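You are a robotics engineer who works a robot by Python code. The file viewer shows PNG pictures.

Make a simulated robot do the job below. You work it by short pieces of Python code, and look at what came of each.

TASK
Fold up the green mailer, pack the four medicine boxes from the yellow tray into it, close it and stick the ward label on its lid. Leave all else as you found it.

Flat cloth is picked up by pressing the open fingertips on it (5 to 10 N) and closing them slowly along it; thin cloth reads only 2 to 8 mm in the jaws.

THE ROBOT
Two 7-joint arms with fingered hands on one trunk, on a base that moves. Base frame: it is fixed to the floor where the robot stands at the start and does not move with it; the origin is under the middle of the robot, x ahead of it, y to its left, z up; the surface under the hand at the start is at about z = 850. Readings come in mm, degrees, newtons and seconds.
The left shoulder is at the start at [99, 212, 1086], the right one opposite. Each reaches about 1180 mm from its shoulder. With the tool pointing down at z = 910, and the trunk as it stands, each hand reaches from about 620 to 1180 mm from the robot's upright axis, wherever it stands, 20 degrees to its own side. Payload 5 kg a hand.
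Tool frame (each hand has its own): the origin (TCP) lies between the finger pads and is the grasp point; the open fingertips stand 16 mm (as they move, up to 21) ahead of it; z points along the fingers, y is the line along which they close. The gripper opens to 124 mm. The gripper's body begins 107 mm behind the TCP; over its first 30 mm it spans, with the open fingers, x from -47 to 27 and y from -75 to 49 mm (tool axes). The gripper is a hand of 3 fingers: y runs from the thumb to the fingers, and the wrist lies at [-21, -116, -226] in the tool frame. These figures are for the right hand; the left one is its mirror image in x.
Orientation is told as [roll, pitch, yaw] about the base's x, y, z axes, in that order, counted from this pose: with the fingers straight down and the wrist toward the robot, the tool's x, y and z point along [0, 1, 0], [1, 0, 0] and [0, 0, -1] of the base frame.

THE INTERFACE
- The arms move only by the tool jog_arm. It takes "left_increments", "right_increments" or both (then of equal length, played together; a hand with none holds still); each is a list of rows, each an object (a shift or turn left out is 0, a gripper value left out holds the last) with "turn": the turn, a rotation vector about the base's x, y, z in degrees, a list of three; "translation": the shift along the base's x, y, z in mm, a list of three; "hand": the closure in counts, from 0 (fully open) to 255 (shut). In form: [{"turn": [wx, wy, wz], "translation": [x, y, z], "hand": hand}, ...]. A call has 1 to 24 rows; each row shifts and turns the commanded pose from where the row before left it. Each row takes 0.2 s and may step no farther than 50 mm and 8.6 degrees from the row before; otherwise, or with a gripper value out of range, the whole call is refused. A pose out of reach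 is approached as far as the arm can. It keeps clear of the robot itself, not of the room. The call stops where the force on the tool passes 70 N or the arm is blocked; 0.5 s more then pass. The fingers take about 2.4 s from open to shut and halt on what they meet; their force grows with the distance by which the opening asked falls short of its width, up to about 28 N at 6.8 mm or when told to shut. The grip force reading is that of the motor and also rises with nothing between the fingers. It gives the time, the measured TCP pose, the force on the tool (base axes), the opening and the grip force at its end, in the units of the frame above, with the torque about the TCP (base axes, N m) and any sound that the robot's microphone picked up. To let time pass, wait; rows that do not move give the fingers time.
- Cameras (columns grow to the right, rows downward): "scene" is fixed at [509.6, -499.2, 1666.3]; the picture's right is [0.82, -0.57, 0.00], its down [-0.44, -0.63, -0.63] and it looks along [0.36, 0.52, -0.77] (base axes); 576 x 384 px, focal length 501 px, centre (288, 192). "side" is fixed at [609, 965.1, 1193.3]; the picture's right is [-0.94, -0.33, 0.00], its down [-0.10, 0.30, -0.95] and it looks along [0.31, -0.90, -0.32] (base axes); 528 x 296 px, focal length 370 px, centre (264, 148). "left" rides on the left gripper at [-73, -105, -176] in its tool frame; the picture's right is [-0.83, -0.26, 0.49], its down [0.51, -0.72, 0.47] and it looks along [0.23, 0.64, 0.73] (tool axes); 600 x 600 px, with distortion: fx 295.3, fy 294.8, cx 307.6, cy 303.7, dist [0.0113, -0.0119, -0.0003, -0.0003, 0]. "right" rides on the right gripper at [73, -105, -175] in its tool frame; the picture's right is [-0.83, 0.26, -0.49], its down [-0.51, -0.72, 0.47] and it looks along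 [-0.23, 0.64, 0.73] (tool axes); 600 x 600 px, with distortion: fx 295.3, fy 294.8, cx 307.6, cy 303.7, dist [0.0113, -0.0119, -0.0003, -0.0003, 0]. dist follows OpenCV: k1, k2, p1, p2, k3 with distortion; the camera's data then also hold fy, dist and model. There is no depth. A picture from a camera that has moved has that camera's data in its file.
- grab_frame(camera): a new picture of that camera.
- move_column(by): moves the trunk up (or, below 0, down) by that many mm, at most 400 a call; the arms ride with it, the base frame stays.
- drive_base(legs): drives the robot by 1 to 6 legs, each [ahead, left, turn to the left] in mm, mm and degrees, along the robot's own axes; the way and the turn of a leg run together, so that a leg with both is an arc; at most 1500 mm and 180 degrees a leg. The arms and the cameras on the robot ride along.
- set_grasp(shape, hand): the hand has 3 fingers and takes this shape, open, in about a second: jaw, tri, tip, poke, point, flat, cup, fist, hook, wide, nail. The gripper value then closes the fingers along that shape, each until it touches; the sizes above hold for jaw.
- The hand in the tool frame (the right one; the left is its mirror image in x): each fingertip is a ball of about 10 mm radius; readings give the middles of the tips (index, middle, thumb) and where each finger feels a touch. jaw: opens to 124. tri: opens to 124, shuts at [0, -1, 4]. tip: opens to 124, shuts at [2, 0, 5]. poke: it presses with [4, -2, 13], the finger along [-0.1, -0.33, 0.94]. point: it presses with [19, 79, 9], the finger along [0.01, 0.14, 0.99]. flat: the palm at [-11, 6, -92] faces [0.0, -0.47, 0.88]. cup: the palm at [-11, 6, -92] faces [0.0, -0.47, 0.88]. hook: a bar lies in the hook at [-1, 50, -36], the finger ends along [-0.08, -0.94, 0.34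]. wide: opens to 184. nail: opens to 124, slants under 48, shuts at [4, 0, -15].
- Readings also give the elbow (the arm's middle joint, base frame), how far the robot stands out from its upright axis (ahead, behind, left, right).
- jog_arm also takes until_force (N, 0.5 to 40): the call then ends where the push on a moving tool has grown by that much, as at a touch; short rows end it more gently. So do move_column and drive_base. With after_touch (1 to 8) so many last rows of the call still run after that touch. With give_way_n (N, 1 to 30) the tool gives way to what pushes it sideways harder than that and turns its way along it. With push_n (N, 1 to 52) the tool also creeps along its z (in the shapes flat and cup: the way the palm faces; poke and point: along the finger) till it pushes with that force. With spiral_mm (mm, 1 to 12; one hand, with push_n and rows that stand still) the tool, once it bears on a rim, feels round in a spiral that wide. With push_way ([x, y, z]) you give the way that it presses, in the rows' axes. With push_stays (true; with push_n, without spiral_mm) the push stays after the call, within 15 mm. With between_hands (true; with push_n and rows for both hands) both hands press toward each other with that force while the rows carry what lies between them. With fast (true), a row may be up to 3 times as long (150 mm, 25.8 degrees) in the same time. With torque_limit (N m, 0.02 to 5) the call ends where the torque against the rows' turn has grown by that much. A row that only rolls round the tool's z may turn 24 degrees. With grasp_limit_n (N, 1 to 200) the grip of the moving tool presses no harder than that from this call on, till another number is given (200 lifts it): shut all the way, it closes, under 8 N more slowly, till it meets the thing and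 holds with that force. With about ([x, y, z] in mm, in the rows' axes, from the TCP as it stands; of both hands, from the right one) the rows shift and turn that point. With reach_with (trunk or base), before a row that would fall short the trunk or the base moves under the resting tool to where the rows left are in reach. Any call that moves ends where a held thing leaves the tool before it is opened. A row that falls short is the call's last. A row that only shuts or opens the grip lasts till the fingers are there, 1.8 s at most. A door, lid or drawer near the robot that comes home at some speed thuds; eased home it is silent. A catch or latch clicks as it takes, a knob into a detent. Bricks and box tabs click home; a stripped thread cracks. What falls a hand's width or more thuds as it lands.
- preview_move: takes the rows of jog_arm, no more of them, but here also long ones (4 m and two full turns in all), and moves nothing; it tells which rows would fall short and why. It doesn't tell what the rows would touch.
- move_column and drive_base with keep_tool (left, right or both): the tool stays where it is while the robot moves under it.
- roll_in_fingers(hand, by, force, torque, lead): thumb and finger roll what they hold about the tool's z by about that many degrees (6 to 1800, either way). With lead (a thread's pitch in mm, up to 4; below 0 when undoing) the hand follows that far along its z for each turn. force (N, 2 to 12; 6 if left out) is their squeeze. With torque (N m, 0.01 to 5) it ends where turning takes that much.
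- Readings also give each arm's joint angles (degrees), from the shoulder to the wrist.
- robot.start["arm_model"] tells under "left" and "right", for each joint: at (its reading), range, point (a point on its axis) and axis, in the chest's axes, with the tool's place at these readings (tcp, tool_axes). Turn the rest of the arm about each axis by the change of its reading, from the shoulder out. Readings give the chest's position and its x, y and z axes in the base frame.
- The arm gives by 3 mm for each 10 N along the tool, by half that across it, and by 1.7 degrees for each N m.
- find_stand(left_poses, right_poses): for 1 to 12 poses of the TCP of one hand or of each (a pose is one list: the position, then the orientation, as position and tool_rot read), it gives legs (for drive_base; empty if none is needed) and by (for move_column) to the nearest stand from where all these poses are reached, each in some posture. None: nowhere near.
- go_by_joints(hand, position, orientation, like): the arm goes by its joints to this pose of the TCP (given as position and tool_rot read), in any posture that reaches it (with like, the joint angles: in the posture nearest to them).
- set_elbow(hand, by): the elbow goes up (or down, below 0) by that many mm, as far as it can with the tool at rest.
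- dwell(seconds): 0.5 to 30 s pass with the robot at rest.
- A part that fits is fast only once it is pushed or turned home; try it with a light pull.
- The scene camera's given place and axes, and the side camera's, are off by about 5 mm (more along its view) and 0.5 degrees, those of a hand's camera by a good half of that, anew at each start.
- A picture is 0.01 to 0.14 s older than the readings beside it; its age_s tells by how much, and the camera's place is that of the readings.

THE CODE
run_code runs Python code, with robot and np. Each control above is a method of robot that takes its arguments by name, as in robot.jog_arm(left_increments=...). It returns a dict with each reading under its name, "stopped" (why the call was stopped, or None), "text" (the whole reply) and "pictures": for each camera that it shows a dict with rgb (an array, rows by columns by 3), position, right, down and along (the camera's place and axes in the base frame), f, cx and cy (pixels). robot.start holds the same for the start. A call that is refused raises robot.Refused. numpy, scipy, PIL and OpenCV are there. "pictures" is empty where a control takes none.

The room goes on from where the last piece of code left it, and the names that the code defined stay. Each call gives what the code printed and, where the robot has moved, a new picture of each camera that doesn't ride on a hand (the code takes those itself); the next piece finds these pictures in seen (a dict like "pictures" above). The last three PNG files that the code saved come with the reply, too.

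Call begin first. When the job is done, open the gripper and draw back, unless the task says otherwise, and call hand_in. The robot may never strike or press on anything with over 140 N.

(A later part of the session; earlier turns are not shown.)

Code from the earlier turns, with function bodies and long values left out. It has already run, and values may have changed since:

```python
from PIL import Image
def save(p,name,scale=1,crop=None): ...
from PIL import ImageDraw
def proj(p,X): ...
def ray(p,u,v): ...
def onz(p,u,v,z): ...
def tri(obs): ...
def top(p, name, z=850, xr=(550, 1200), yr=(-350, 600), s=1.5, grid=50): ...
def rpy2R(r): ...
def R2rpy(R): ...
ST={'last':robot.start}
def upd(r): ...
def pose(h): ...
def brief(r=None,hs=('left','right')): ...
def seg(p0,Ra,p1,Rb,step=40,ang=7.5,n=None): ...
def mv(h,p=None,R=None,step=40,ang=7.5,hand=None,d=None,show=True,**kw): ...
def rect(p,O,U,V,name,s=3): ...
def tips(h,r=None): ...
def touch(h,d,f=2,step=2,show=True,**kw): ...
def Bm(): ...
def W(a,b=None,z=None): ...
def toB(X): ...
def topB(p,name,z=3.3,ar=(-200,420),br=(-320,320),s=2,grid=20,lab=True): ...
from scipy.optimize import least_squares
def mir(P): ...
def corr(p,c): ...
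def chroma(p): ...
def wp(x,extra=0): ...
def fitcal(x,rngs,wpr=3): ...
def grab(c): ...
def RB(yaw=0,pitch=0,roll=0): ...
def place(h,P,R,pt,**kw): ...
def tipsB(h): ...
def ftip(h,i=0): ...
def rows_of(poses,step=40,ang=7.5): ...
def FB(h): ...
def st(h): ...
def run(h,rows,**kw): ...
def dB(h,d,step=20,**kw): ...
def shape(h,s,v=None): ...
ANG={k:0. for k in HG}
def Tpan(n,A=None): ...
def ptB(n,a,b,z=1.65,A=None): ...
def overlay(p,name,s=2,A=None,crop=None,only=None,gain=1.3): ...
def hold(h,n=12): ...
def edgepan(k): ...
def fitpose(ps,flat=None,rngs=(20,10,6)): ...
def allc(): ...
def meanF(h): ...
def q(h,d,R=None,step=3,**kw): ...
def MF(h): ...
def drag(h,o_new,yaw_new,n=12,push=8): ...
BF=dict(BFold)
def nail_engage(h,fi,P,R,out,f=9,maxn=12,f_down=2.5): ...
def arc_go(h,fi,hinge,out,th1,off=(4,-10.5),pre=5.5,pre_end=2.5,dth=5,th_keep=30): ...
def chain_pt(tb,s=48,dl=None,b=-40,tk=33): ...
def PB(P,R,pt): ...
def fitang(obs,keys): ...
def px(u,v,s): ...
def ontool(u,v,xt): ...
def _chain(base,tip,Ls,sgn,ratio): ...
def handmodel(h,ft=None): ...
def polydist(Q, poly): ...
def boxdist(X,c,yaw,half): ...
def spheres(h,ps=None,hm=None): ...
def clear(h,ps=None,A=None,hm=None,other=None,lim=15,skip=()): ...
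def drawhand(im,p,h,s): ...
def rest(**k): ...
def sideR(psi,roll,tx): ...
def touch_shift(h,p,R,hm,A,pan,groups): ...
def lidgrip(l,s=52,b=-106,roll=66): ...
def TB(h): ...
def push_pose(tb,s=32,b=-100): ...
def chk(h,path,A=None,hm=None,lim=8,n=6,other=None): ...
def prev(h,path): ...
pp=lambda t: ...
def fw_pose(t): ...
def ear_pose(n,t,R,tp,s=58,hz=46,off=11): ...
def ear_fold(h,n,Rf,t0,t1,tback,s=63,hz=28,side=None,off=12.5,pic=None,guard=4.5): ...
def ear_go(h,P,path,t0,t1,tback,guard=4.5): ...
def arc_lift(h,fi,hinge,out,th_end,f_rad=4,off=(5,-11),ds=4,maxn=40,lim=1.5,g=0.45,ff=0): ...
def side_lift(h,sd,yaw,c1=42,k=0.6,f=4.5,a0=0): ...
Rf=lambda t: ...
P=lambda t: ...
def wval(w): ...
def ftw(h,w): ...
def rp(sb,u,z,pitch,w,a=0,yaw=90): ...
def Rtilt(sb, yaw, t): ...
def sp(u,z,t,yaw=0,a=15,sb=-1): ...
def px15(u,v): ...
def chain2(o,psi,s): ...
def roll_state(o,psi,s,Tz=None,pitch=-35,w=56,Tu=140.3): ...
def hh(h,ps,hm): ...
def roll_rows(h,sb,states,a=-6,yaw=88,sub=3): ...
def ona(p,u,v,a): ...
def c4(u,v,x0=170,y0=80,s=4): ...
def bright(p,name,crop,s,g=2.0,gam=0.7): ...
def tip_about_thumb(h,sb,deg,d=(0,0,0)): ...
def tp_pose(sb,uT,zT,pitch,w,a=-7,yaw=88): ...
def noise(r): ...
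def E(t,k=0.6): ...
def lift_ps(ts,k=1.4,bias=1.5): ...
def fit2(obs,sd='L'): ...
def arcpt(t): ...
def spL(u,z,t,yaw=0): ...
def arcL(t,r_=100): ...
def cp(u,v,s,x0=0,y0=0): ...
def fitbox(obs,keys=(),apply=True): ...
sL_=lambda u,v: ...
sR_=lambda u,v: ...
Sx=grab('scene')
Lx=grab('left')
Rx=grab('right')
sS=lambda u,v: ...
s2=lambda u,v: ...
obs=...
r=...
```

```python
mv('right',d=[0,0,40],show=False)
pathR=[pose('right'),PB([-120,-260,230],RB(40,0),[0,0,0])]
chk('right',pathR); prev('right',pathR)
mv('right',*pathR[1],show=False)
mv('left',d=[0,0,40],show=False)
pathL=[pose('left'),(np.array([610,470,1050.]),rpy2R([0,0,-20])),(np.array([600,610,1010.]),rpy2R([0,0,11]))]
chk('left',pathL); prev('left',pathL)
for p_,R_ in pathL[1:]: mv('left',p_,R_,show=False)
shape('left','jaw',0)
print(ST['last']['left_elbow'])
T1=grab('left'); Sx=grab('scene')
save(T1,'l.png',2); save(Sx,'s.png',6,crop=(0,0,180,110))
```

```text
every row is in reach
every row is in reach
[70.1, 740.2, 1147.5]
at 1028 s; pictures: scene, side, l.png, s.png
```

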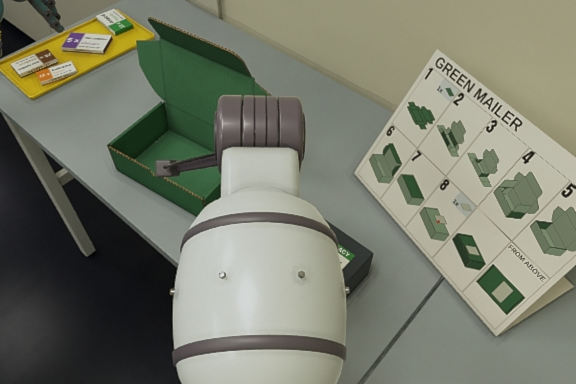

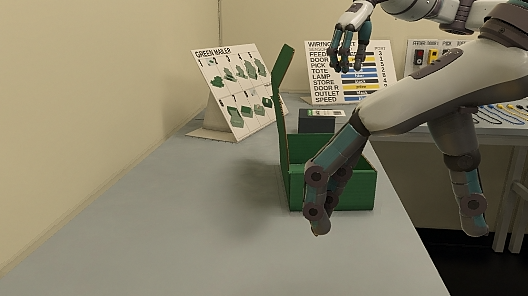

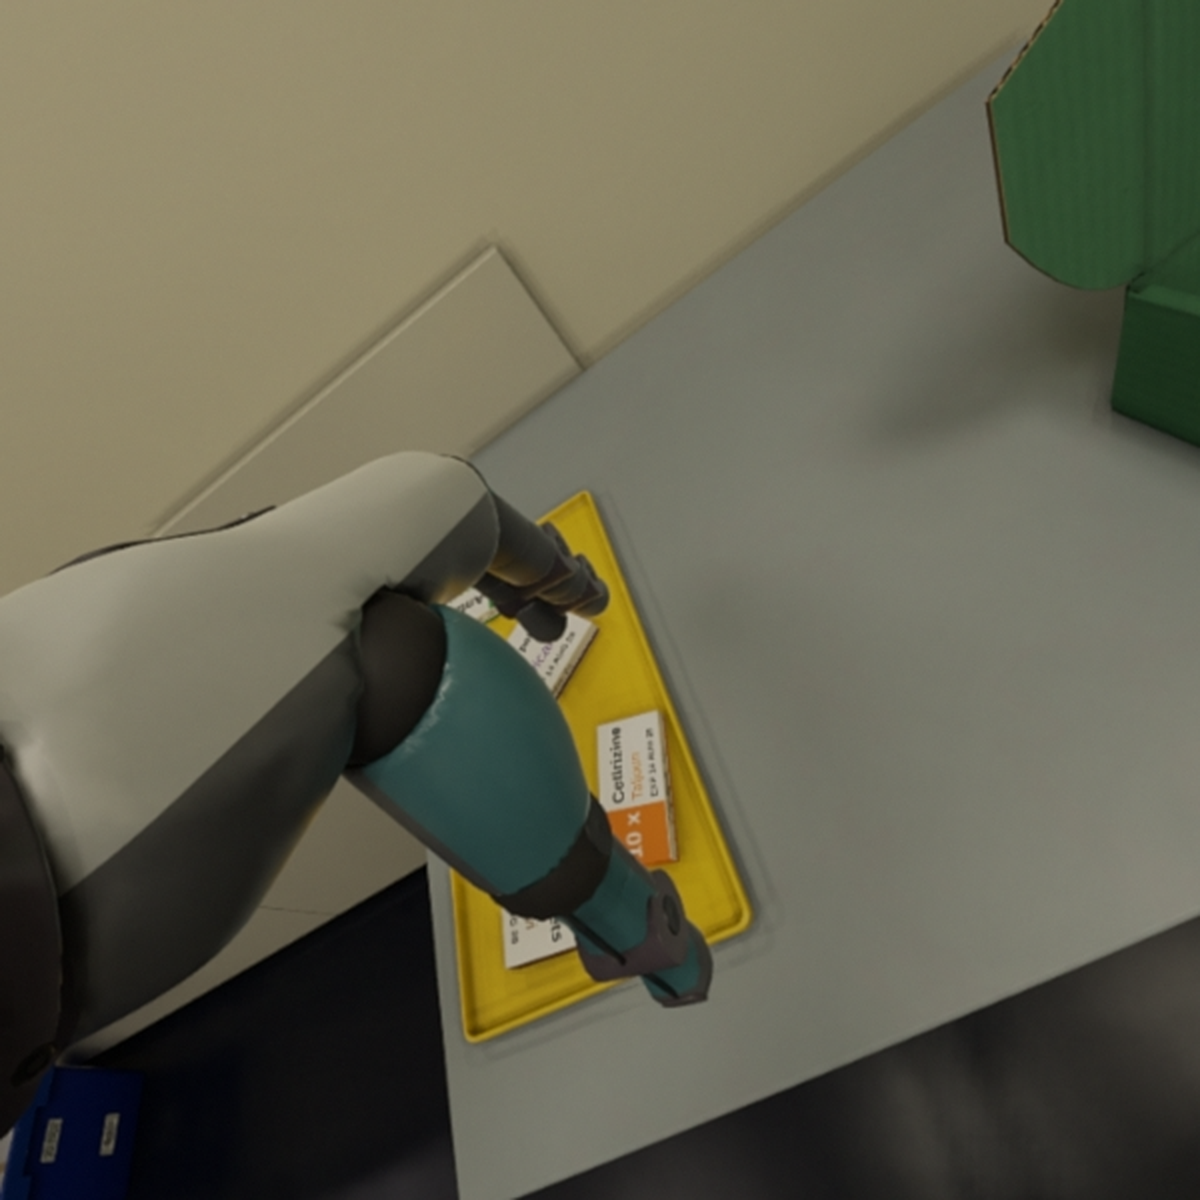

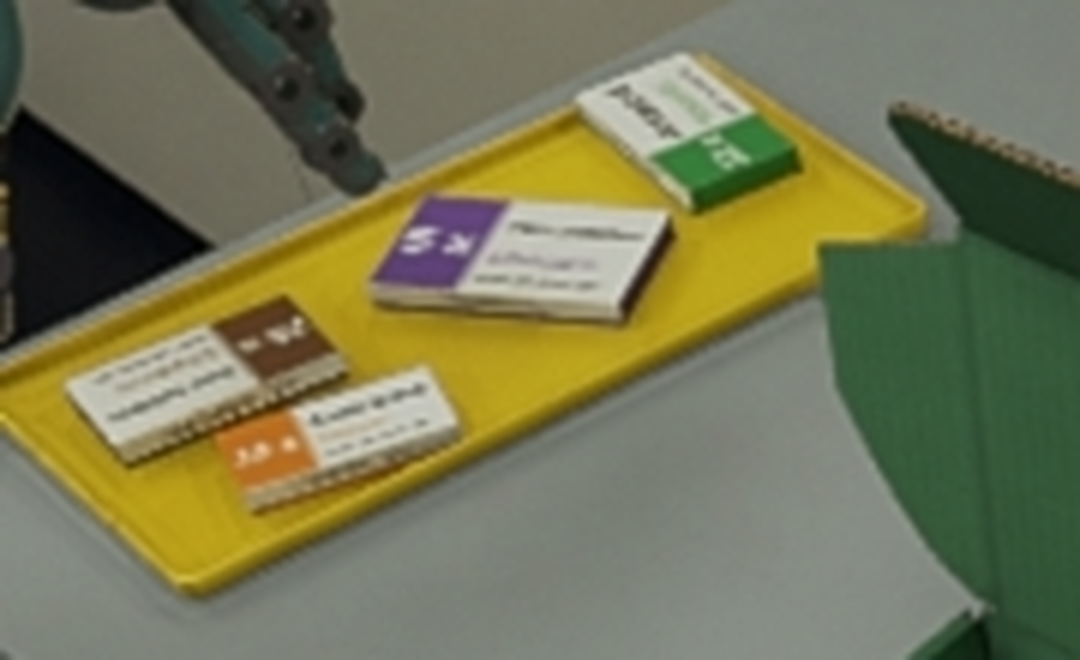

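```python
tgt=(np.array([620,700,1010.]),rpy2R([0,0,60]))
prev('left',[pose('left'),tgt]); mv('left',*tgt,show=False); print(ST['last']['left_elbow'],ST['last']['left_joint angles'])
T2=grab('left'); save(T2,'l.png',2)
```

```text
every row is in reach
[130.4, 729.5, 1120.2] [94.3, 66.4, -53.0, 106.2, 46.7, -96.8, 73.7]
at 1030 s; pictures: scene, side, l.png
```

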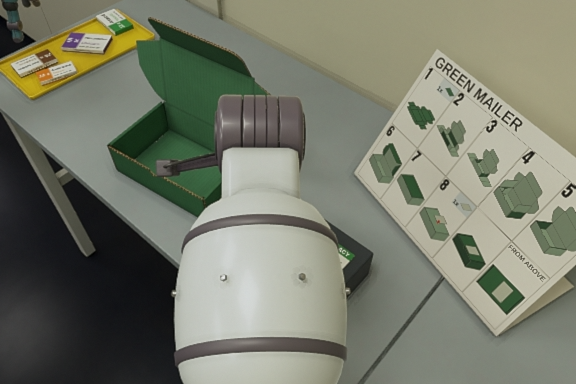

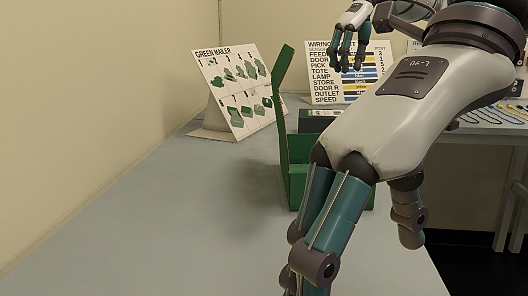

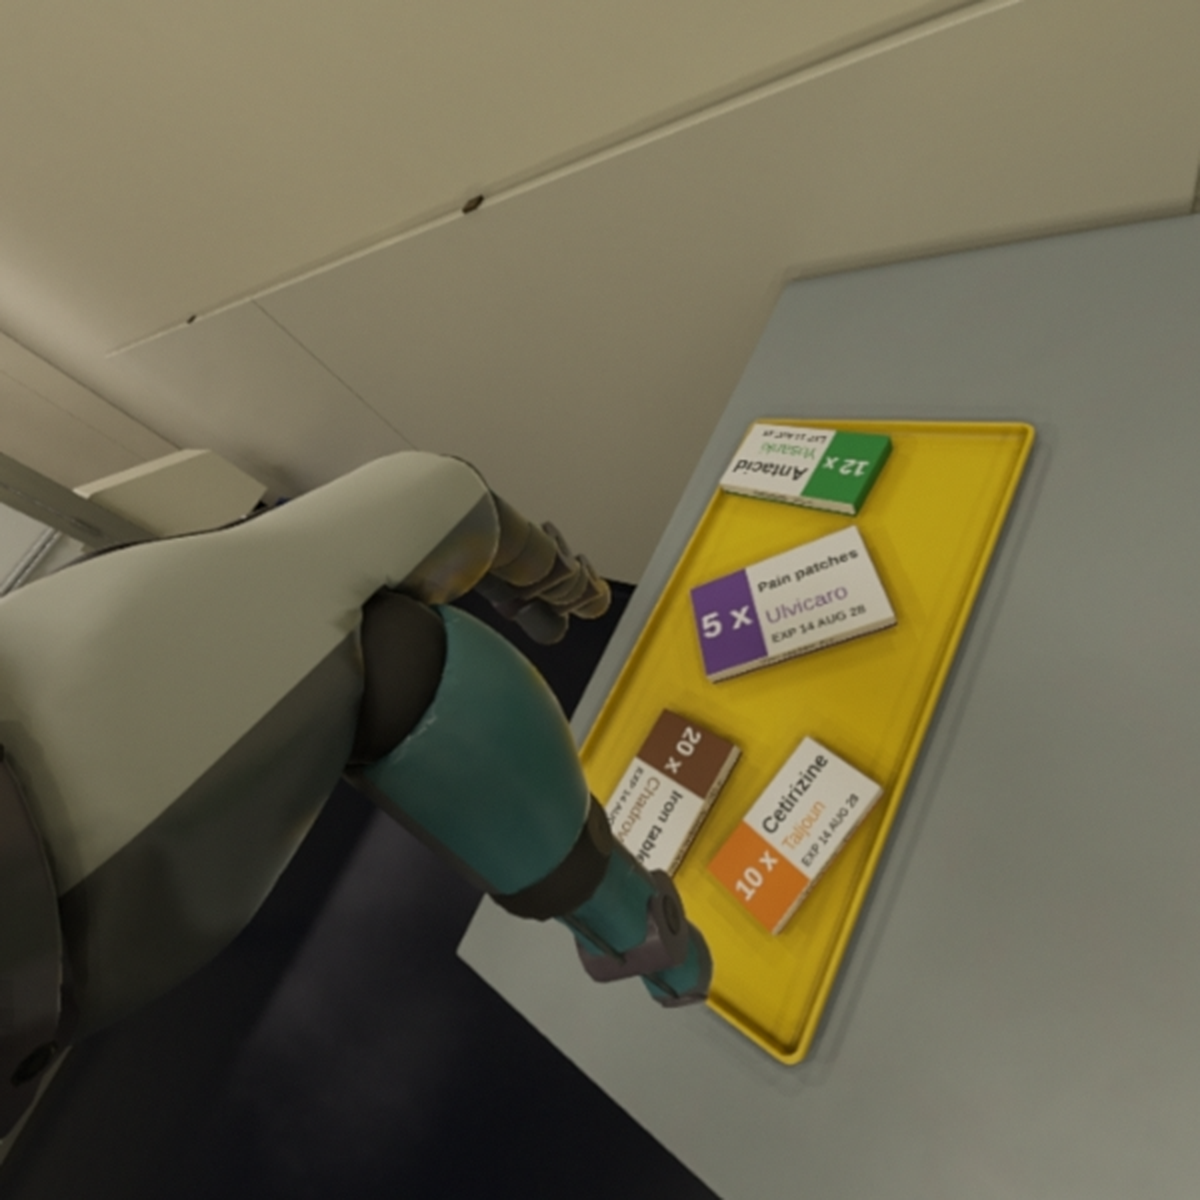

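```python
Sx=grab('scene')
save(T2,'l.png',4,crop=(280,190,530,540)); save(Sx,'s.png',8,crop=(0,0,160,105)); save(T1,'t1.png',4,crop=(200,230,400,540))
```

```text
at 1030 s; pictures: l.png, s.png, t1.png
```

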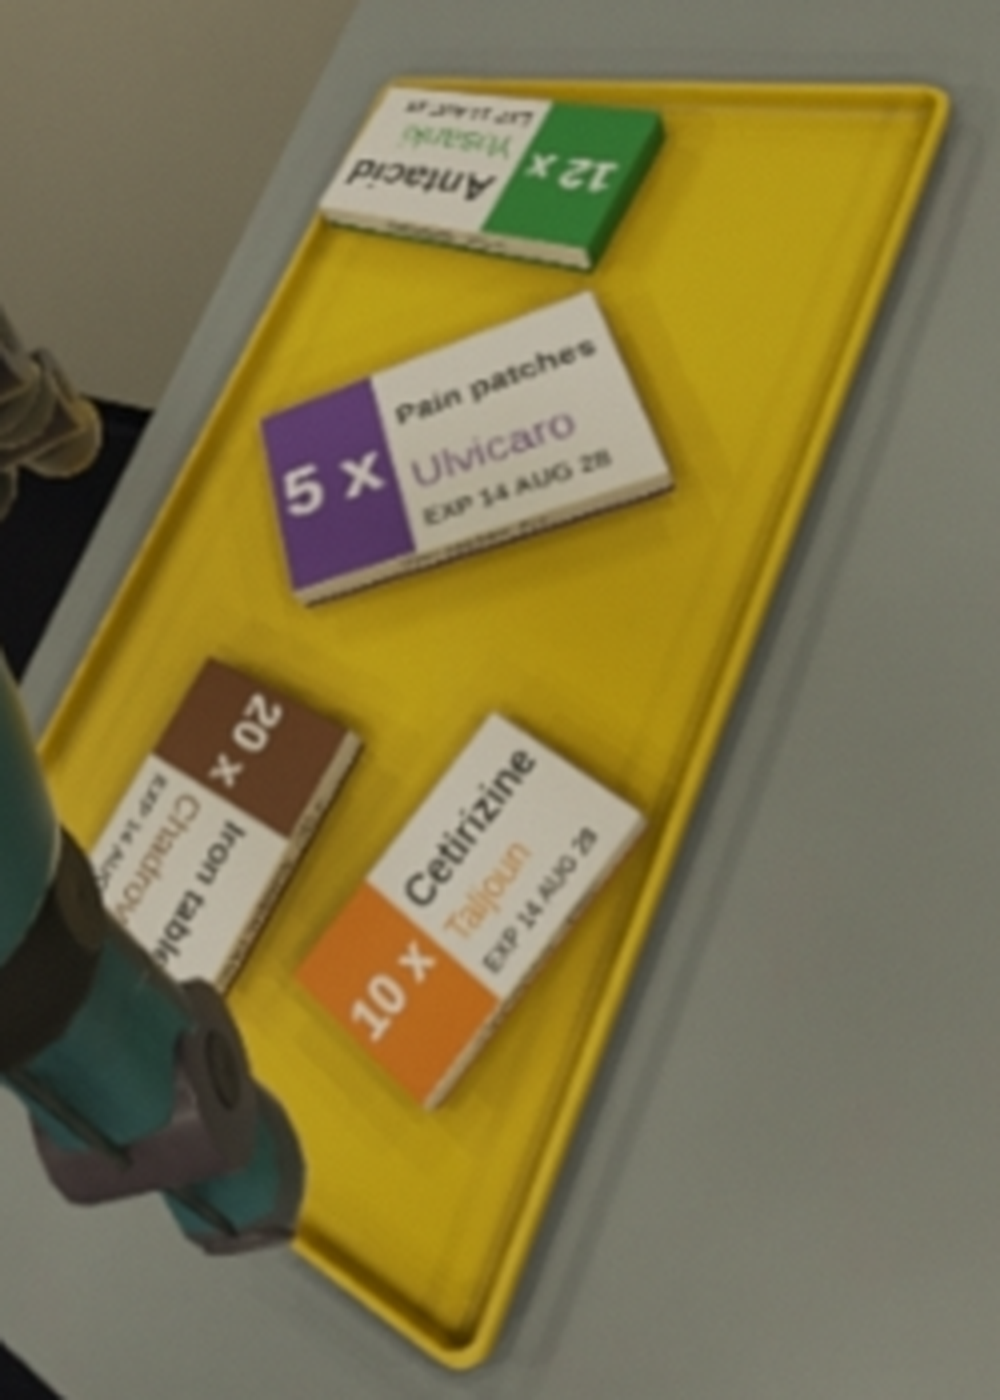

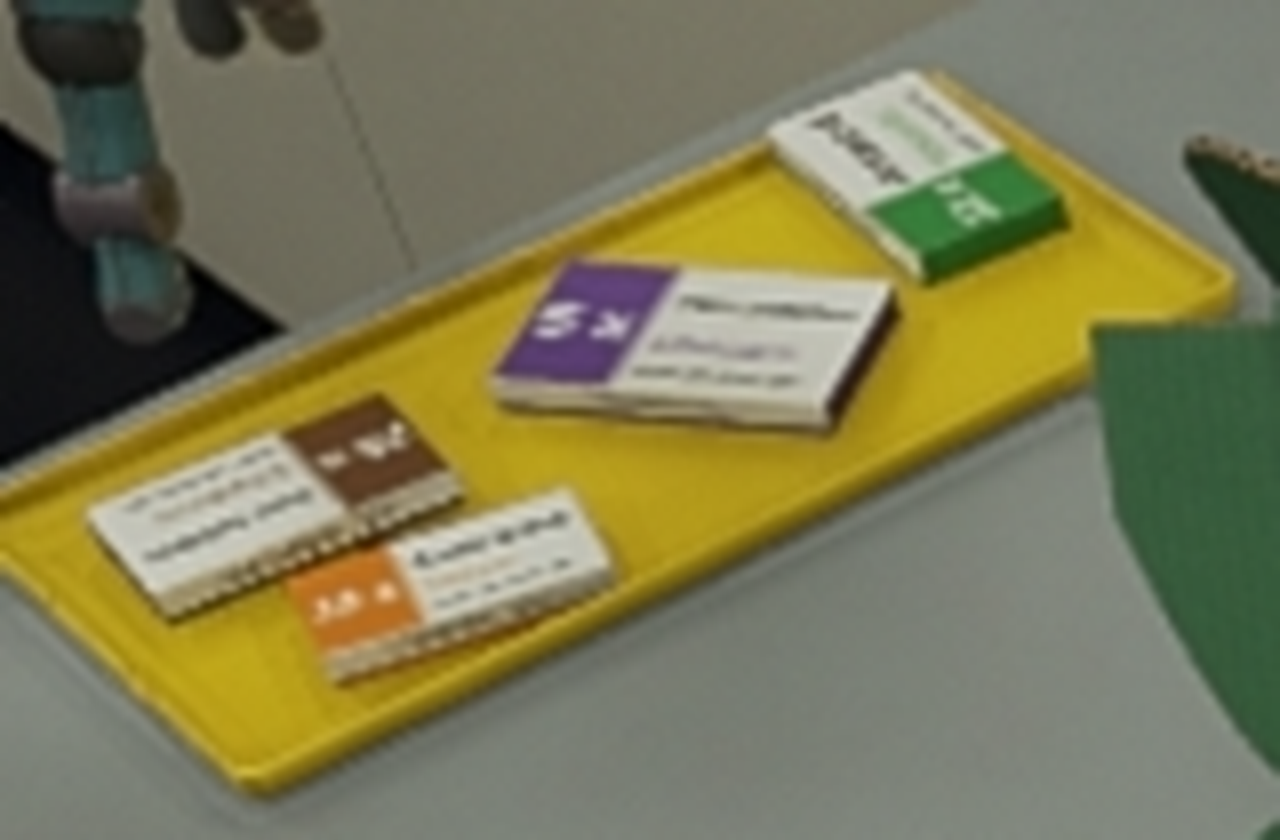

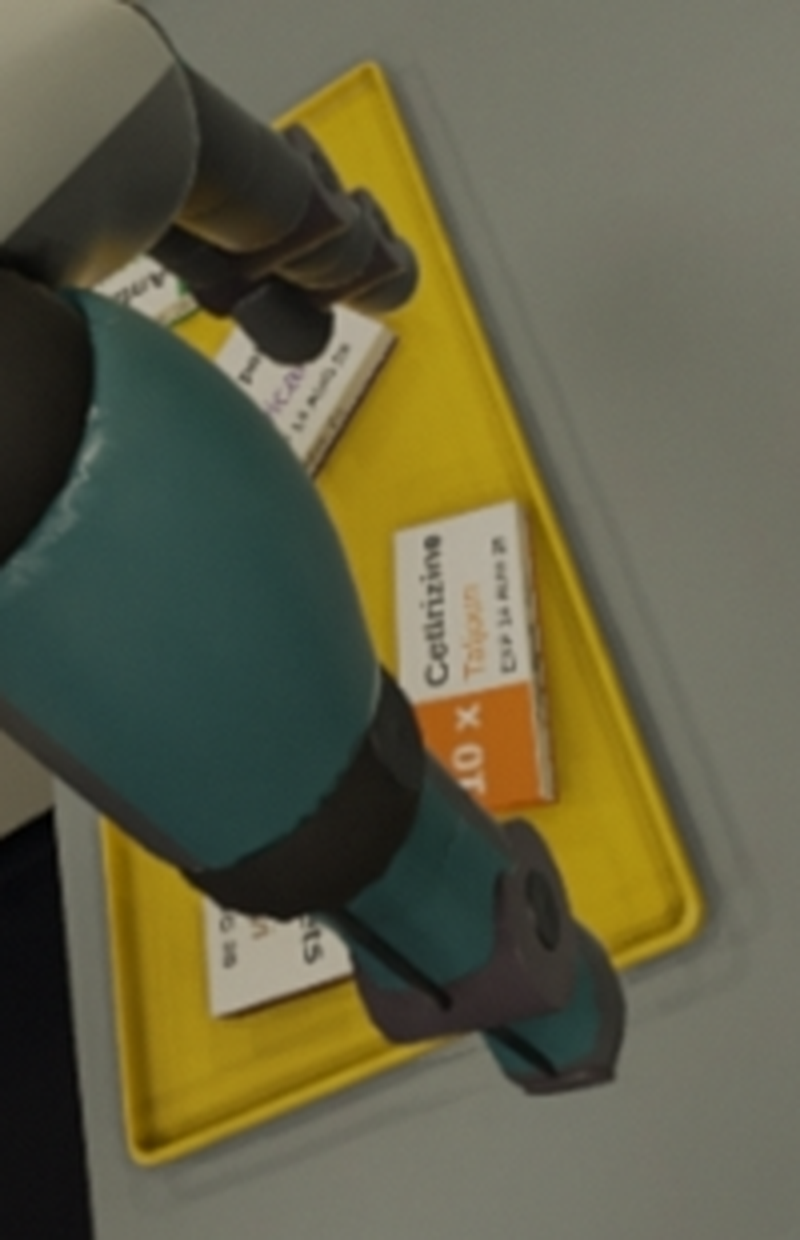

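```python
t2=lambda u,v:(T2,cp(u,v,4,280,190)); sc=lambda u,v:(Sx,cp(u,v,8)); t1=lambda u,v:(T1,cp(u,v,4,200,230))
SG=[(-1,1),(1,1),(1,-1),(-1,-1)]
def bcorner(x,i,bot=False):
    c,s_=np.cos(np.radians(x[2])),np.sin(np.radians(x[2])); dx,dy=SG[i][0]*x[3]/2,SG[i][1]*x[4]/2
    return np.array([x[0]+c*dx-s_*dy,x[1]+s_*dx+c*dy,x[6] if bot else x[5]])
def fitmed(obs,x0):
    def f(x):
        e=[]
        for (p,uv),i,bot in obs: e+=list(np.array(proj(p,bcorner(x,i,bot))).ravel()[:2]-uv)
        return e+[(x[6]-853)/2]
    s=least_squares(f,x0,loss='soft_l1'); print(np.round(s.x,1),'rms',np.round(np.std(s.fun),2)); return s.x
MED={}
MED['purple']=fitmed([(t2(262,419),0,0),(t2(590,290),1,0),(t2(667,472),2,0),(t2(295,588),3,0),(t2(305,608),3,1),(t2(674,490),2,1),(sc(568,258),0,0),(sc(893,281),1,0),(sc(826,403),2,0),(sc(490,375),3,0),(sc(832,432),2,1),(sc(497,405),3,1),(t1(383,327),2,0)],[750,750,-40,110,70,870,853])
MED['green']=fitmed([(t2(585,248),0,0),(t2(320,204),1,0),(t2(380,88),2,0),(t2(660,112),3,0),(t2(591,270),0,1),(t2(327,226),1,1),(sc(920,252),0,0),(sc(768,132),1,0),(sc(912,68),2,0),(sc(1058,192),3,0),(sc(928,284),0,1),(sc(1070,226),3,1)],[850,800,100,100,60,870,853])
MED['orange']=fitmed([(t2(296,968),0,0),(t2(497,711),1,0),(t2(645,815),2,0),(t2(422,1100),3,0),(sc(286,577),0,0),(sc(570,487),1,0),(sc(608,558),2,0),(sc(328,652),3,0),(sc(335,686),3,1),(sc(618,588),2,1),(t1(395,533),1,0),(t1(517,500),2,0),(t1(538,800),3,0),(t1(555,800),3,1)],[640,680,0,90,45,870,853])
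MED['brown']=fitmed([(t2(349,727),0,0),(t2(210,656),3,0),(t2(365,745),0,1),(sc(448,466),0,0),(sc(382,392),3,0),(sc(158,587),1,0),(sc(87,510),2,0),(sc(464,500),0,1),(sc(170,620),1,1),(t1(213,1015),2,0)],[620,750,190,100,50,870,853])
def tri2(*a): return tri([(p,u,v) for p,(u,v) in a])
print(tri2(t2(945,92),sc(1235,272),t1(372,62)),tri2(t2(475,1368),sc(250,780),t1(703,935)))
print(onz(T1,*t1(138,1163)[1],866),onz(T2,*t2(392,80)[1],866))
for k,x in MED.items(): print(k,[bcorner(x,i)[:2].round().tolist() for i in range(4)])
```

```text
[742.7 758.1 -42.1 114.   69.2 868.  855.5] rms 0.53
[844.2 812.8  97.1 105.9  56.6 867.5 854.6] rms 0.54
[632.4 676.6  -4.3  88.4  44.5 868.9 856.6] rms 0.59
[599.1 748.8 185.9  98.6  52.5 870.4 855.4] rms 0.45
(array([908.2 , 690.67, 863.8 ]), [array([ 0.5, -1.3]), array([-0.2,  0.8]), array([-0.5, -0.3])]) (array([548.9 , 621.09, 861.47]), [array([-1.2,  1.1]), array([-0.2,  0.5]), array([-0.8, -2.6])])
[513.81 799.84 866.  ] [871.4  869.89 866.  ]
purple [[724.0, 822.0], [808.0, 746.0], [762.0, 694.0], [677.0, 771.0]]
green [[823.0, 757.0], [810.0, 862.0], [866.0, 869.0], [879.0, 764.0]]
orange [[590.0, 702.0], [678.0, 695.0], [675.0, 651.0], [587.0, 658.0]]
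brown [[651.0, 728.0], [553.0, 718.0], [547.0, 770.0], [645.0, 780.0]]
at 1030 s; pictures: none, as the robot has not moved
```

```python
def Ry(y): return rpy2R([0,0,y])
for k,y in [('brown',95.9),('orange',85.7),('purple',47.9),('green',7.1),('brown',-84.1),('orange',-94.3)]:
    x=MED[k]; print(k,y,end=': ')
    mid_=(np.array([x[0],x[1]-40,1000.]),Ry((y+60)/2))
    prev('left',[pose('left'),mid_,(np.array([x[0],x[1],960.]),Ry(y)),(np.array([x[0],x[1],870.]),Ry(y))])
print(robot.start['arm_model']['left'])
```

```text
brown 95.9: every row is in reach
orange 85.7: every row is in reach
purple 47.9: every row is in reach
green 7.1: every row is in reach
brown -84.1: every row is in reach
orange -94.3: every row is in reach
{'at': [89.25, 51.21, -13.44, 122.49, 60.08, -113.84, 36.33], 'range': [[-66.0, 170.0], [-23.0, 147.0], [-147.0, 147.0], [2.0, 144.0], [-164.0, 164.0], [-115.0, 115.0], [-172.0, 172.0]], 'point': [[20.0, 127.9, 0.0], [20.0, 211.7, 0.0], [109.9, 323.6, -1.2], [326.6, 579.4, 30.9], [324.9, 523.7, 165.6], [273.0, 361.1, 412.7], [325.6, 361.1, 396.7]], 'axis': [[0.0, -1.0, 0.0], [0.0131, 0.0, 0.9999], [-0.6264, -0.7794, 0.0082], [0.755, -0.6093, -0.2424], [0.1729, 0.5415, -0.8227], [-0.1717, -0.806, -0.5665], [-0.957, -0.0001, 0.2902]], 'slides': [False, False, False, False, False, False, False], 'tcp': [499.5, 339.7, 298.8], 'tool_axes': [[-0.0003, 1.0, -0.0006], [0.8077, 0.0006, 0.5896], [0.5896, -0.0003, -0.8077]]}
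at 1030 s; pictures: scene, side
```

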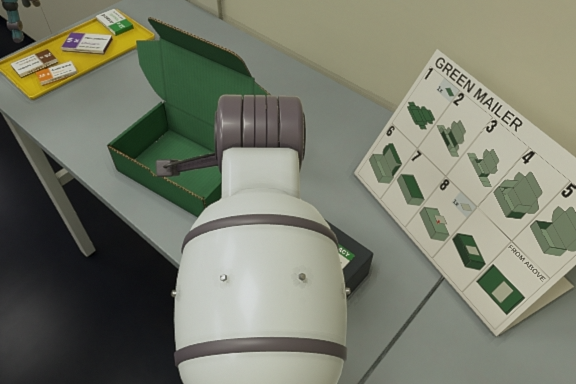

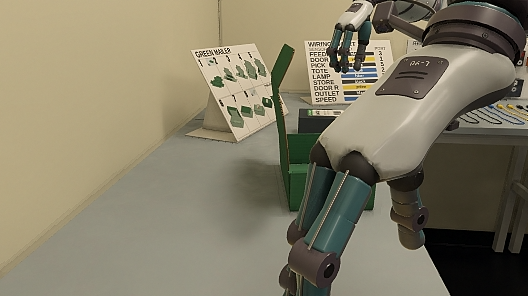

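```python
def drawmed(p,name,s=2,crop=None,keys=None):
    im=Image.fromarray(np.clip(np.array(p['rgb'],float)*1.3,0,255).astype(np.uint8)); im=im.resize((int(im.width*s),int(im.height*s)),Image.LANCZOS); d=ImageDraw.Draw(im)
    for k,x in MED.items():
        if keys and k not in keys: continue
        pts=[tuple((np.array(proj(p,bcorner(x,i%4))).ravel()[:2]+.5)*s-.5) for i in range(5)]; d.line(pts,fill=(255,0,0))
    if crop: im=im.crop([int(c*s) for c in crop])
    im.save(name)
def medpt(k,dx=0,dy=0):
    x=MED[k]; c,s_=np.cos(np.radians(x[2])),np.sin(np.radians(x[2])); return np.array([x[0]+c*dx-s_*dy,x[1]+s_*dx+c*dy])
g=medpt('brown',21,0); print(g)
shape('left','jaw',wval(58))
mv('left',np.array([g[0],g[1]-20,990.]),Ry(80),show=False)
mv('left',np.array([g[0],g[1],905.]),Ry(95.9),step=25); print(ST['last']['left_elbow'],tips('left'))
Lx=grab('left'); drawmed(Lx,'l.png',3,crop=(180,230,520,560)); Sx=grab('scene'); drawmed(Sx,'s.png',7,crop=(0,0,160,105))
```

```text
[578.25 746.66]
L p [577.9 747.8 904.2] rot [ 0.1  0.3 95.5] F [0.  0.2 1.2] w 57.4 g 0.1 jaw
  t 1034.1 stopped: None ["left joints allow a turn about the tool's z of: [260.0, -70.0]"]
[135.9, 721.4, 1086.2] [[581.93 786.23 898.49]
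 [559.67 783.69 899.03]
 [581.   709.31 901.8 ]]
at 1034 s; pictures: scene, side, l.png, s.png
```

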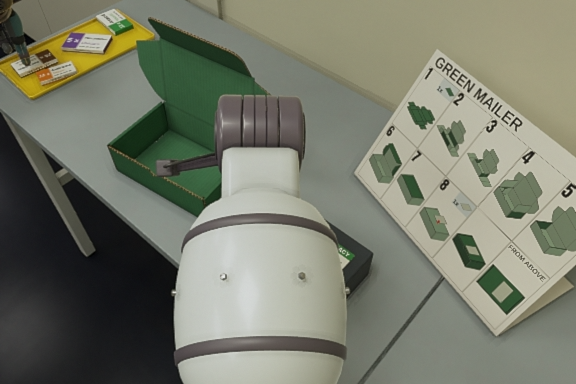

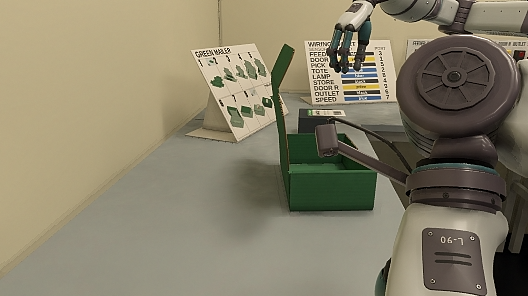

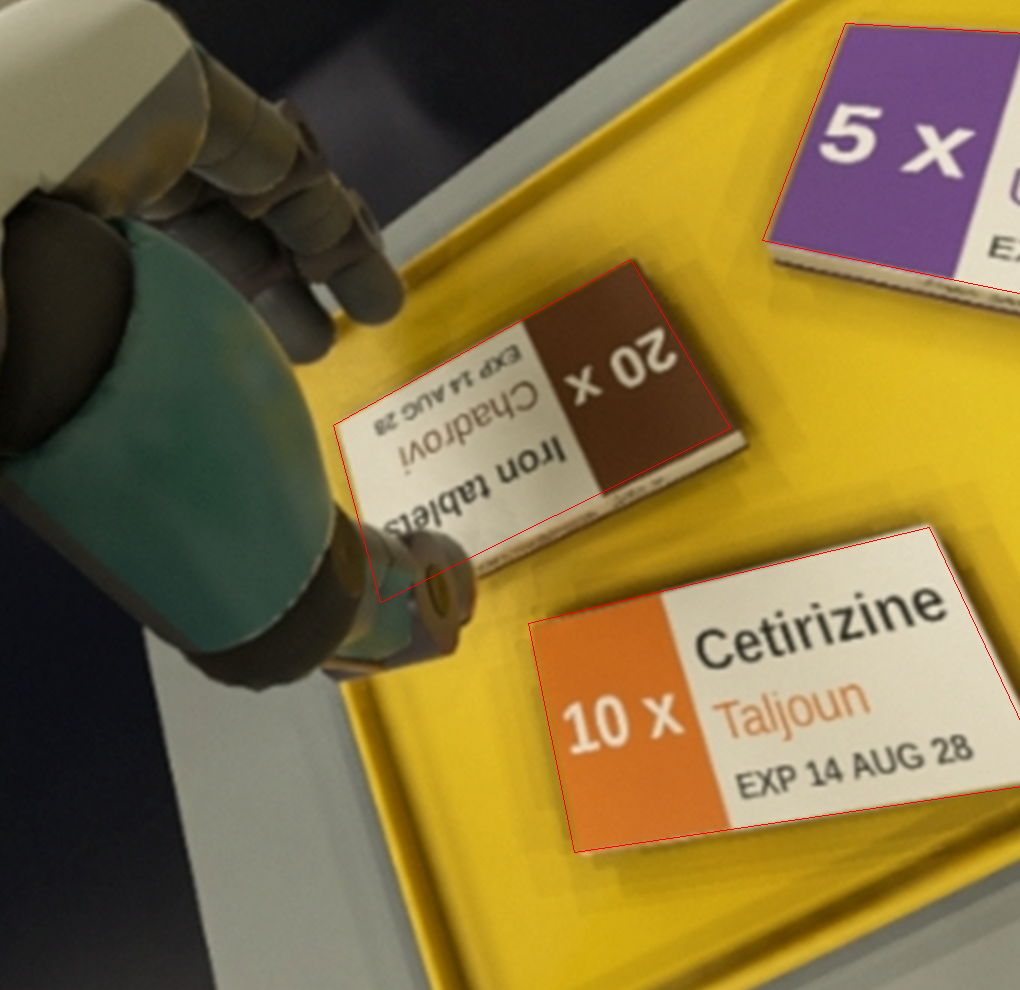

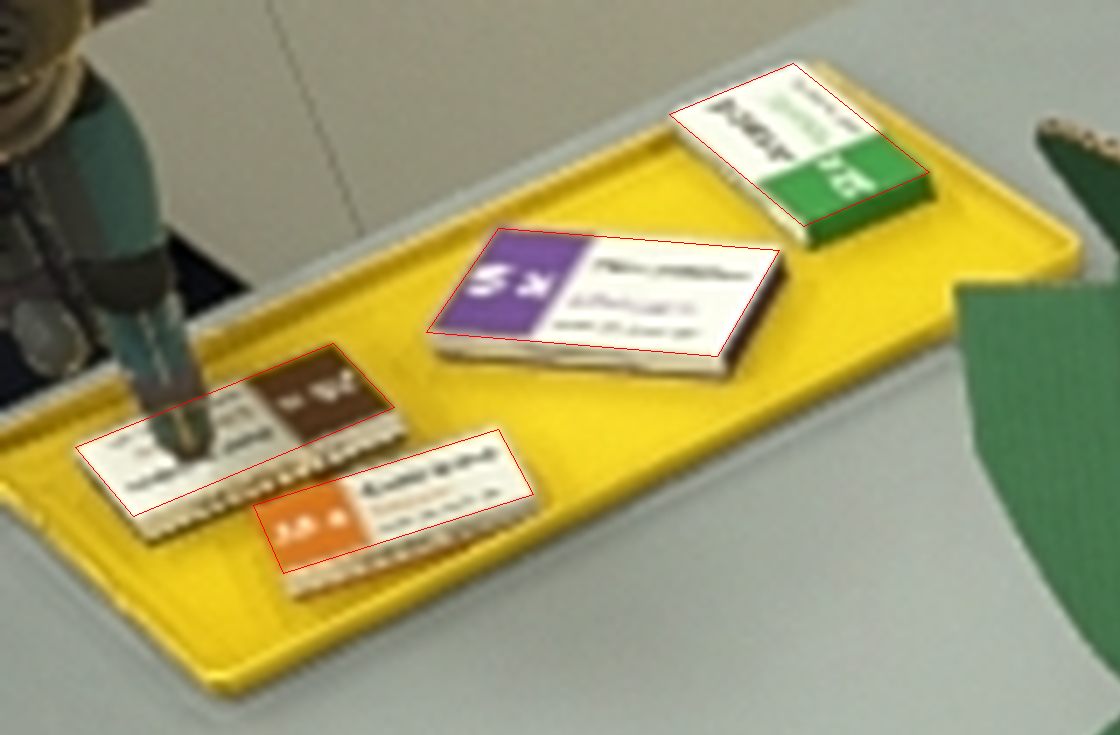

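```python
def Rg(y,pit=-1.3): return RB(y-BF['yaw'],pit)
def pick(k,yaw,dx=0,dy=0,w=None,lim=10,h='left'):
    g=medpt(k,dx,dy)
    mv(h,np.array([g[0],g[1],900.]),Rg(yaw),step=20,show=False)
    mv(h,np.array([g[0],g[1],876.]),Rg(yaw),step=6,show=False,until_force=4)
    r=run(h,[{'translation':[0,0,-1.2]}]*12,until_force=2.5); print('down',tips(h)[:,2],ST['last'][h+'_touch'],ST['last'][h+'_ft_force'])
    r=upd(robot.jog_arm(**{h+'_increments':[{'hand':255}]+[{}]*3},grasp_limit_n=lim)); l=ST['last']
    print('shut w',l[h+'_width'],'g',l[h+'_grasp_force'],tips(h)[:,2],l[h+'_touch'],l[h+'_ft_force'])
    r=run(h,[{'translation':[0,0,6]}]*3+[{'translation':[0,0,12]}]*3+[{}]*2); l=ST['last']
    print('up w',l[h+'_width'],'g',l[h+'_grasp_force'],l[h+'_touch'],noise(r))
pick('brown',95.9,dx=24.5)
Lx=grab('left'); drawmed(Lx,'l.png',3,crop=(180,230,520,560)); Sx=grab('scene'); drawmed(Sx,'s.png',7,crop=(0,0,160,105))
```

```text
Traceback (most recent call last):
  File "code128", line 11, in <module>
    pick('brown',95.9,dx=24.5)
    ~~~~^^^^^^^^^^^^^^^^^^^^^^
  File "code128", line 6, in pick
    r=run(h,[{'translation':[0,0,-1.2]}]*12,until_force=2.5); print('down',tips(h)[:,2],ST['last'][h+'_touch'],ST['last'][h+'_ft_force'])
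                                                                                        ~~~~~~~~~~^^^^^^^^^^^^
KeyError: 'left_touch'
at 1038 s; pictures: scene, side
```

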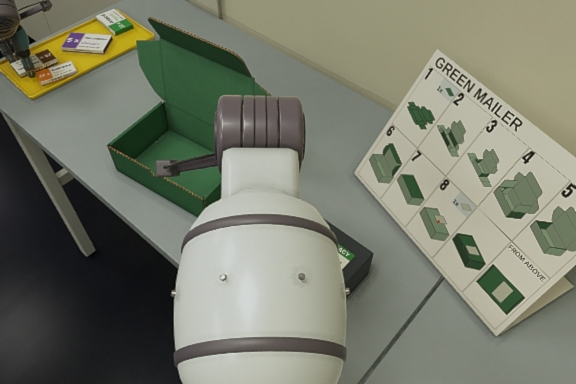

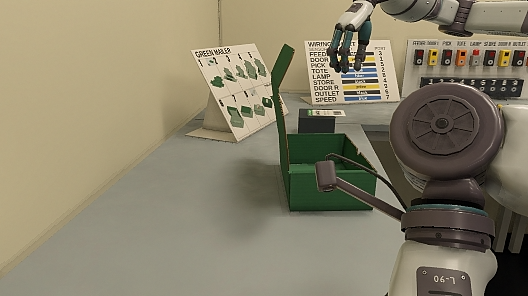

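```python
print(tips('left'),ST['last']['stopped'],ST['last']['left_ft_force'])
def grip_lift(h='left',lim=10):
    r=upd(robot.jog_arm(**{h+'_increments':[{'hand':255}]+[{}]*3},grasp_limit_n=lim)); l=ST['last']
    print('shut w',l[h+'_width'],'g',l[h+'_grasp_force'],tips(h)[:,2],l.get(h+'_touch'),l[h+'_ft_force'])
    r=run(h,[{'translation':[0,0,6]}]*3+[{'translation':[0,0,12]}]*3+[{}]*2); l=ST['last']
    print('up w',l[h+'_width'],'g',l[h+'_grasp_force'],l.get(h+'_touch'),noise(r))
def descend(k,yaw,dx=0,dy=0,h='left'):
    g=medpt(k,dx,dy)
    mv(h,np.array([g[0],g[1],900.]),Rg(yaw),step=20,show=False)
    mv(h,np.array([g[0],g[1],876.]),Rg(yaw),step=6,show=False,until_force=4)
    r=run(h,[{'translation':[0,0,-1.2]}]*12,until_force=2.5); print('down',tips(h)[:,2],ST['last'].get(h+'_touch'),ST['last'][h+'_ft_force'],r['stopped'] is not None)
if tips('left')[:,2].mean()<868:
    grip_lift()
Lx=grab('left'); drawmed(Lx,'l.png',3,crop=(180,230,520,560)); Sx=grab('scene'); drawmed(Sx,'s.png',7,crop=(0,0,160,105))
```

```text
[[579.94 784.81 865.92]
 [557.72 781.98 866.45]
 [580.69 706.69 867.24]] stopped in row 5 (left hand): the force on the tool changed by as much as was asked; the commanded pose now lies on the row's line, as far along as the tool got [0.5, 0.3, -0.1]
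shut w 48.4 g 10.0 [866.42 867.28 865.9 ] [[-8.3, 25.7, 4.8], [16.1, 25.7, 4.9], [-0.7, -29.3, 4.6]] [0.7, -0.6, -0.7]
up w 48.5 g 10.1 [[-9.4, 26.1, 5.5], [15.8, 25.7, 4.6], [0.7, -29.0, 4.3]] []
at 1041 s; pictures: scene, side, l.png, s.png
```

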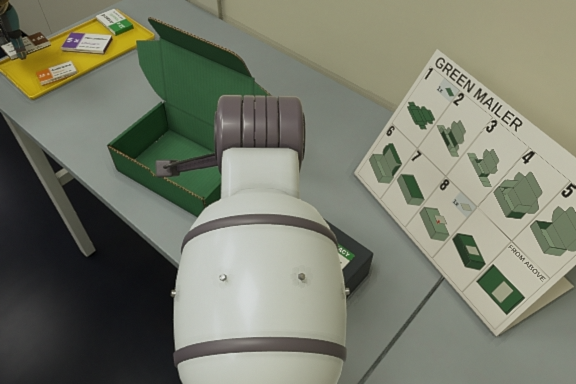

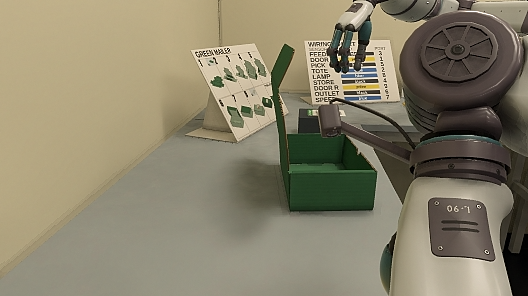

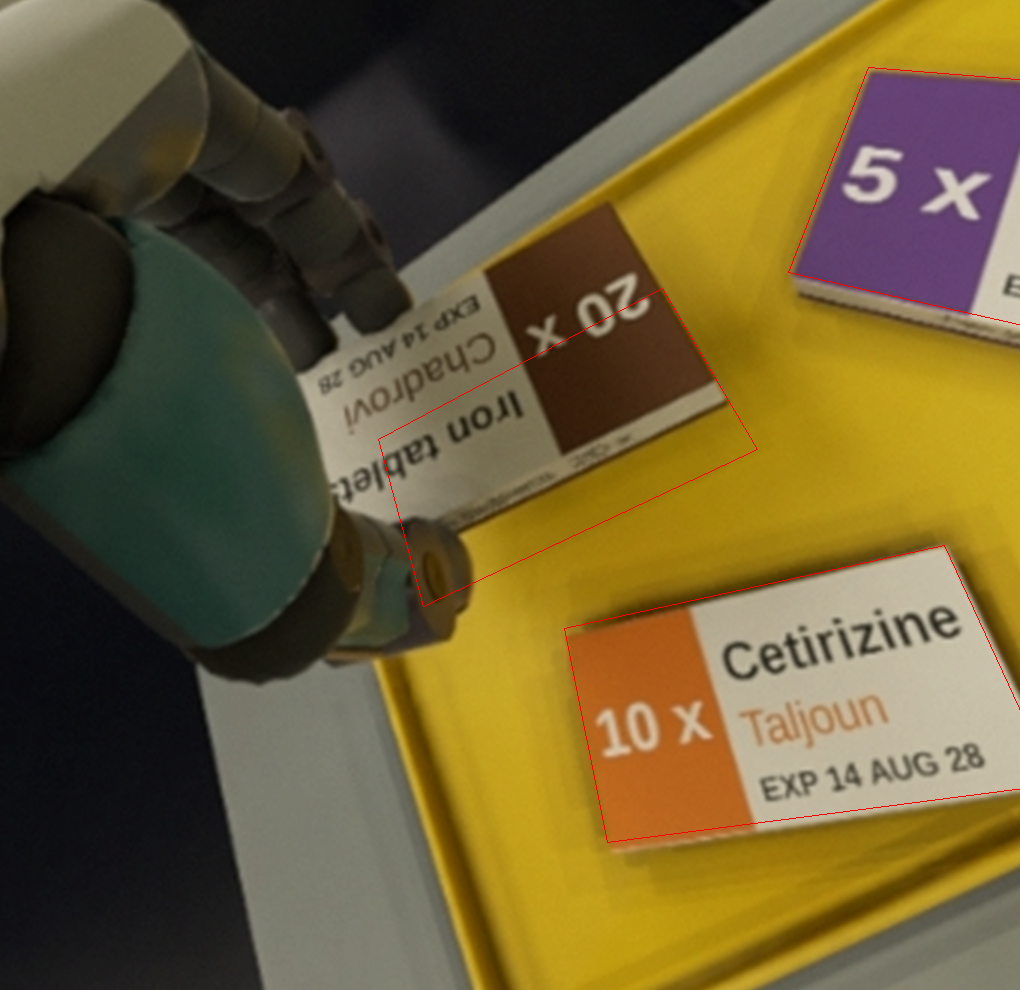

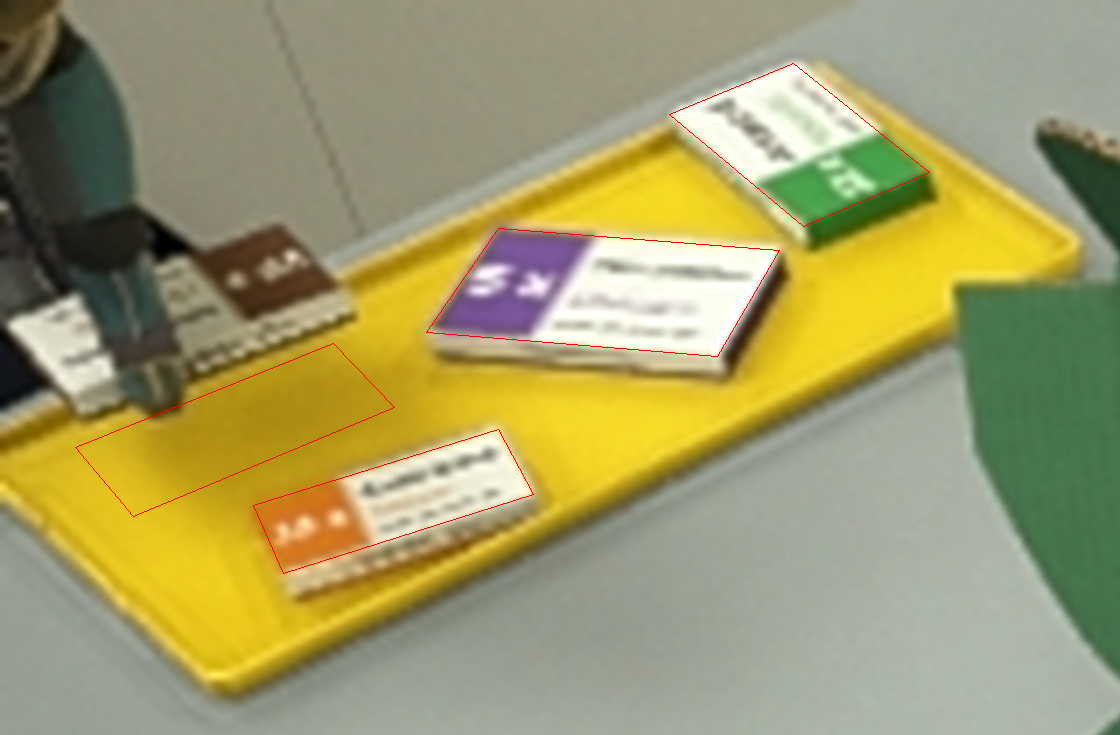

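```python
tgtR=(np.array([610,-330,1060.]),Ry(15)); prev('right',[pose('right'),tgtR]); chk('right',[pose('right'),tgtR])
mv('right',*tgtR,show=False)
hmL=handmodel('left')
def plc(a,b,yawB,ctr=(0,0),zb=0):
    # zb: height of the box bottom above the mailer floor top
    R_=RB(yawB,-1.3); return PB([a,b,3.3+zb+15.7],R_,[ctr[0],ctr[1],0])
pl=plc(5,-53,90,(-24.5,-1.5))
up=lambda ps,dz:(ps[0]+[0,0,dz],ps[1])
path=[pose('left'),up(pose('left'),85),(W([-90,200,155]),RB(80,-1.3)),up(plc(-20,-53,90,(-24.5,-1.5)),130),up(pl,95),up(pl,8)]
chk('left',path,hm=hmL); prev('left',path); print(clear('left',pl,None,handmodel('left',ftw('left',60)),lim=10))
```

```text
every row is in reach
   [-19. -52.  62.] {('th2', 'sR'): 5.0, ('th3', 'sR'): 6.0, ('th2', 'iR'): 5.0, ('th3', 'iR'): 6.0}
   [-19. -52.  44.] {('th2', 'sR'): 4.0, ('th2', 'iR'): 4.0, ('th3', 'iR'): 6.0}
   [-19. -52.  27.] {('th2', 'eFR'): 8.0, ('th2', 'sR'): 4.0, ('th1', 'sR'): 3.0, ('th3', 'iR'): 6.0, ('th2', 'iR'): 3.0, ('th1', 'iR'): 3.0}
every row is in reach
{('mid3', 'base'): 2.0, ('idx3', 'base'): 3.0, ('th3', 'base'): 1.0, ('th3', 'eFR'): 9.0, ('th2', 'eFR'): 8.0, ('th1', 'eFR'): 8.0, ('th1', 'oR'): 9.0, ('th2', 'sR'): 4.0, ('th1', 'sR'): 2.0, ('th3', 'iR'): 5.0, ('th2', 'iR'): 4.0, ('th1', 'iR'): 2.0, ('mid3', 'table'): 5.0, ('idx3', 'table'): 6.0, ('th3', 'table'): 4.0}
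at 1043 s; pictures: scene, side
```

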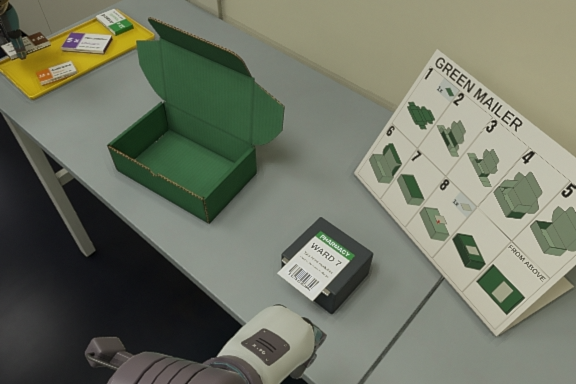

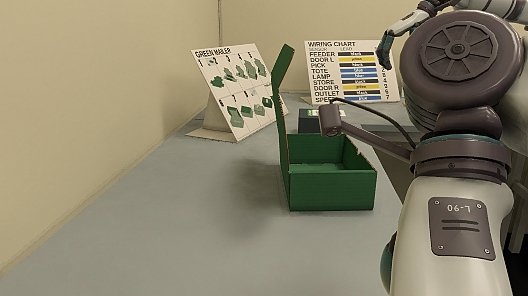

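```python
def put(pl,path,wopen,h='left'):
    for p_,R_ in path[1:]:
        r=mv(h,p_,R_,step=25,ang=6,show=False)
        if r['stopped']: print('STOP',r['stopped']); return
    r=run(h,[{'translation':[0,0,-1.3]}]*14,until_force=2.5); st(h); print(toB(pose(h)[0]),toB(pl[0]))
    if not r['stopped']: print('no touch'); return
    r=upd(robot.jog_arm(**{h+'_increments':[{'hand':wval(wopen)}]+[{}]*2})); print(noise(r),ST['last'][h+'_width'])
    r=run(h,[{'translation':[0,0,8]}]*3+[{'translation':[0,0,22]}]*4); print(noise(r))
pl=plc(5,-50,90,(-24.5,-1.5))
path=[pose('left'),up(pose('left'),85),(W([-90,200,155]),RB(80,-1.3)),up(plc(-20,-50,90,(-24.5,-1.5)),130),up(pl,95),up(pl,8)]
put(pl,path,57)
Lx=grab('left'); overlay(Lx,'l.png',1.5); Sx=grab('scene'); overlay(Sx,'s.png',4,crop=(70,0,310,230))
```

```text
L tips [[-11.6, -14.8, 16.8], [-35.8, -13.8, 16.3], [-20.4, -83.8, 16.6]] F [1.1 0.8 0. ] w 48.5 g 10.0 STOP stopped in row 10 (left hand): the force on the tool changed by as muc ['left_touch: [[-8.1, 25.6, 5.1], [16.2, 26.1, 5.6], [0.1, -29.0, 3.7]]']
[-20.03 -47.8   20.6 ] [-19.5  -48.5   19.03]
[] 56.9
[]
at 1061 s; pictures: scene, side, l.png, s.png
```

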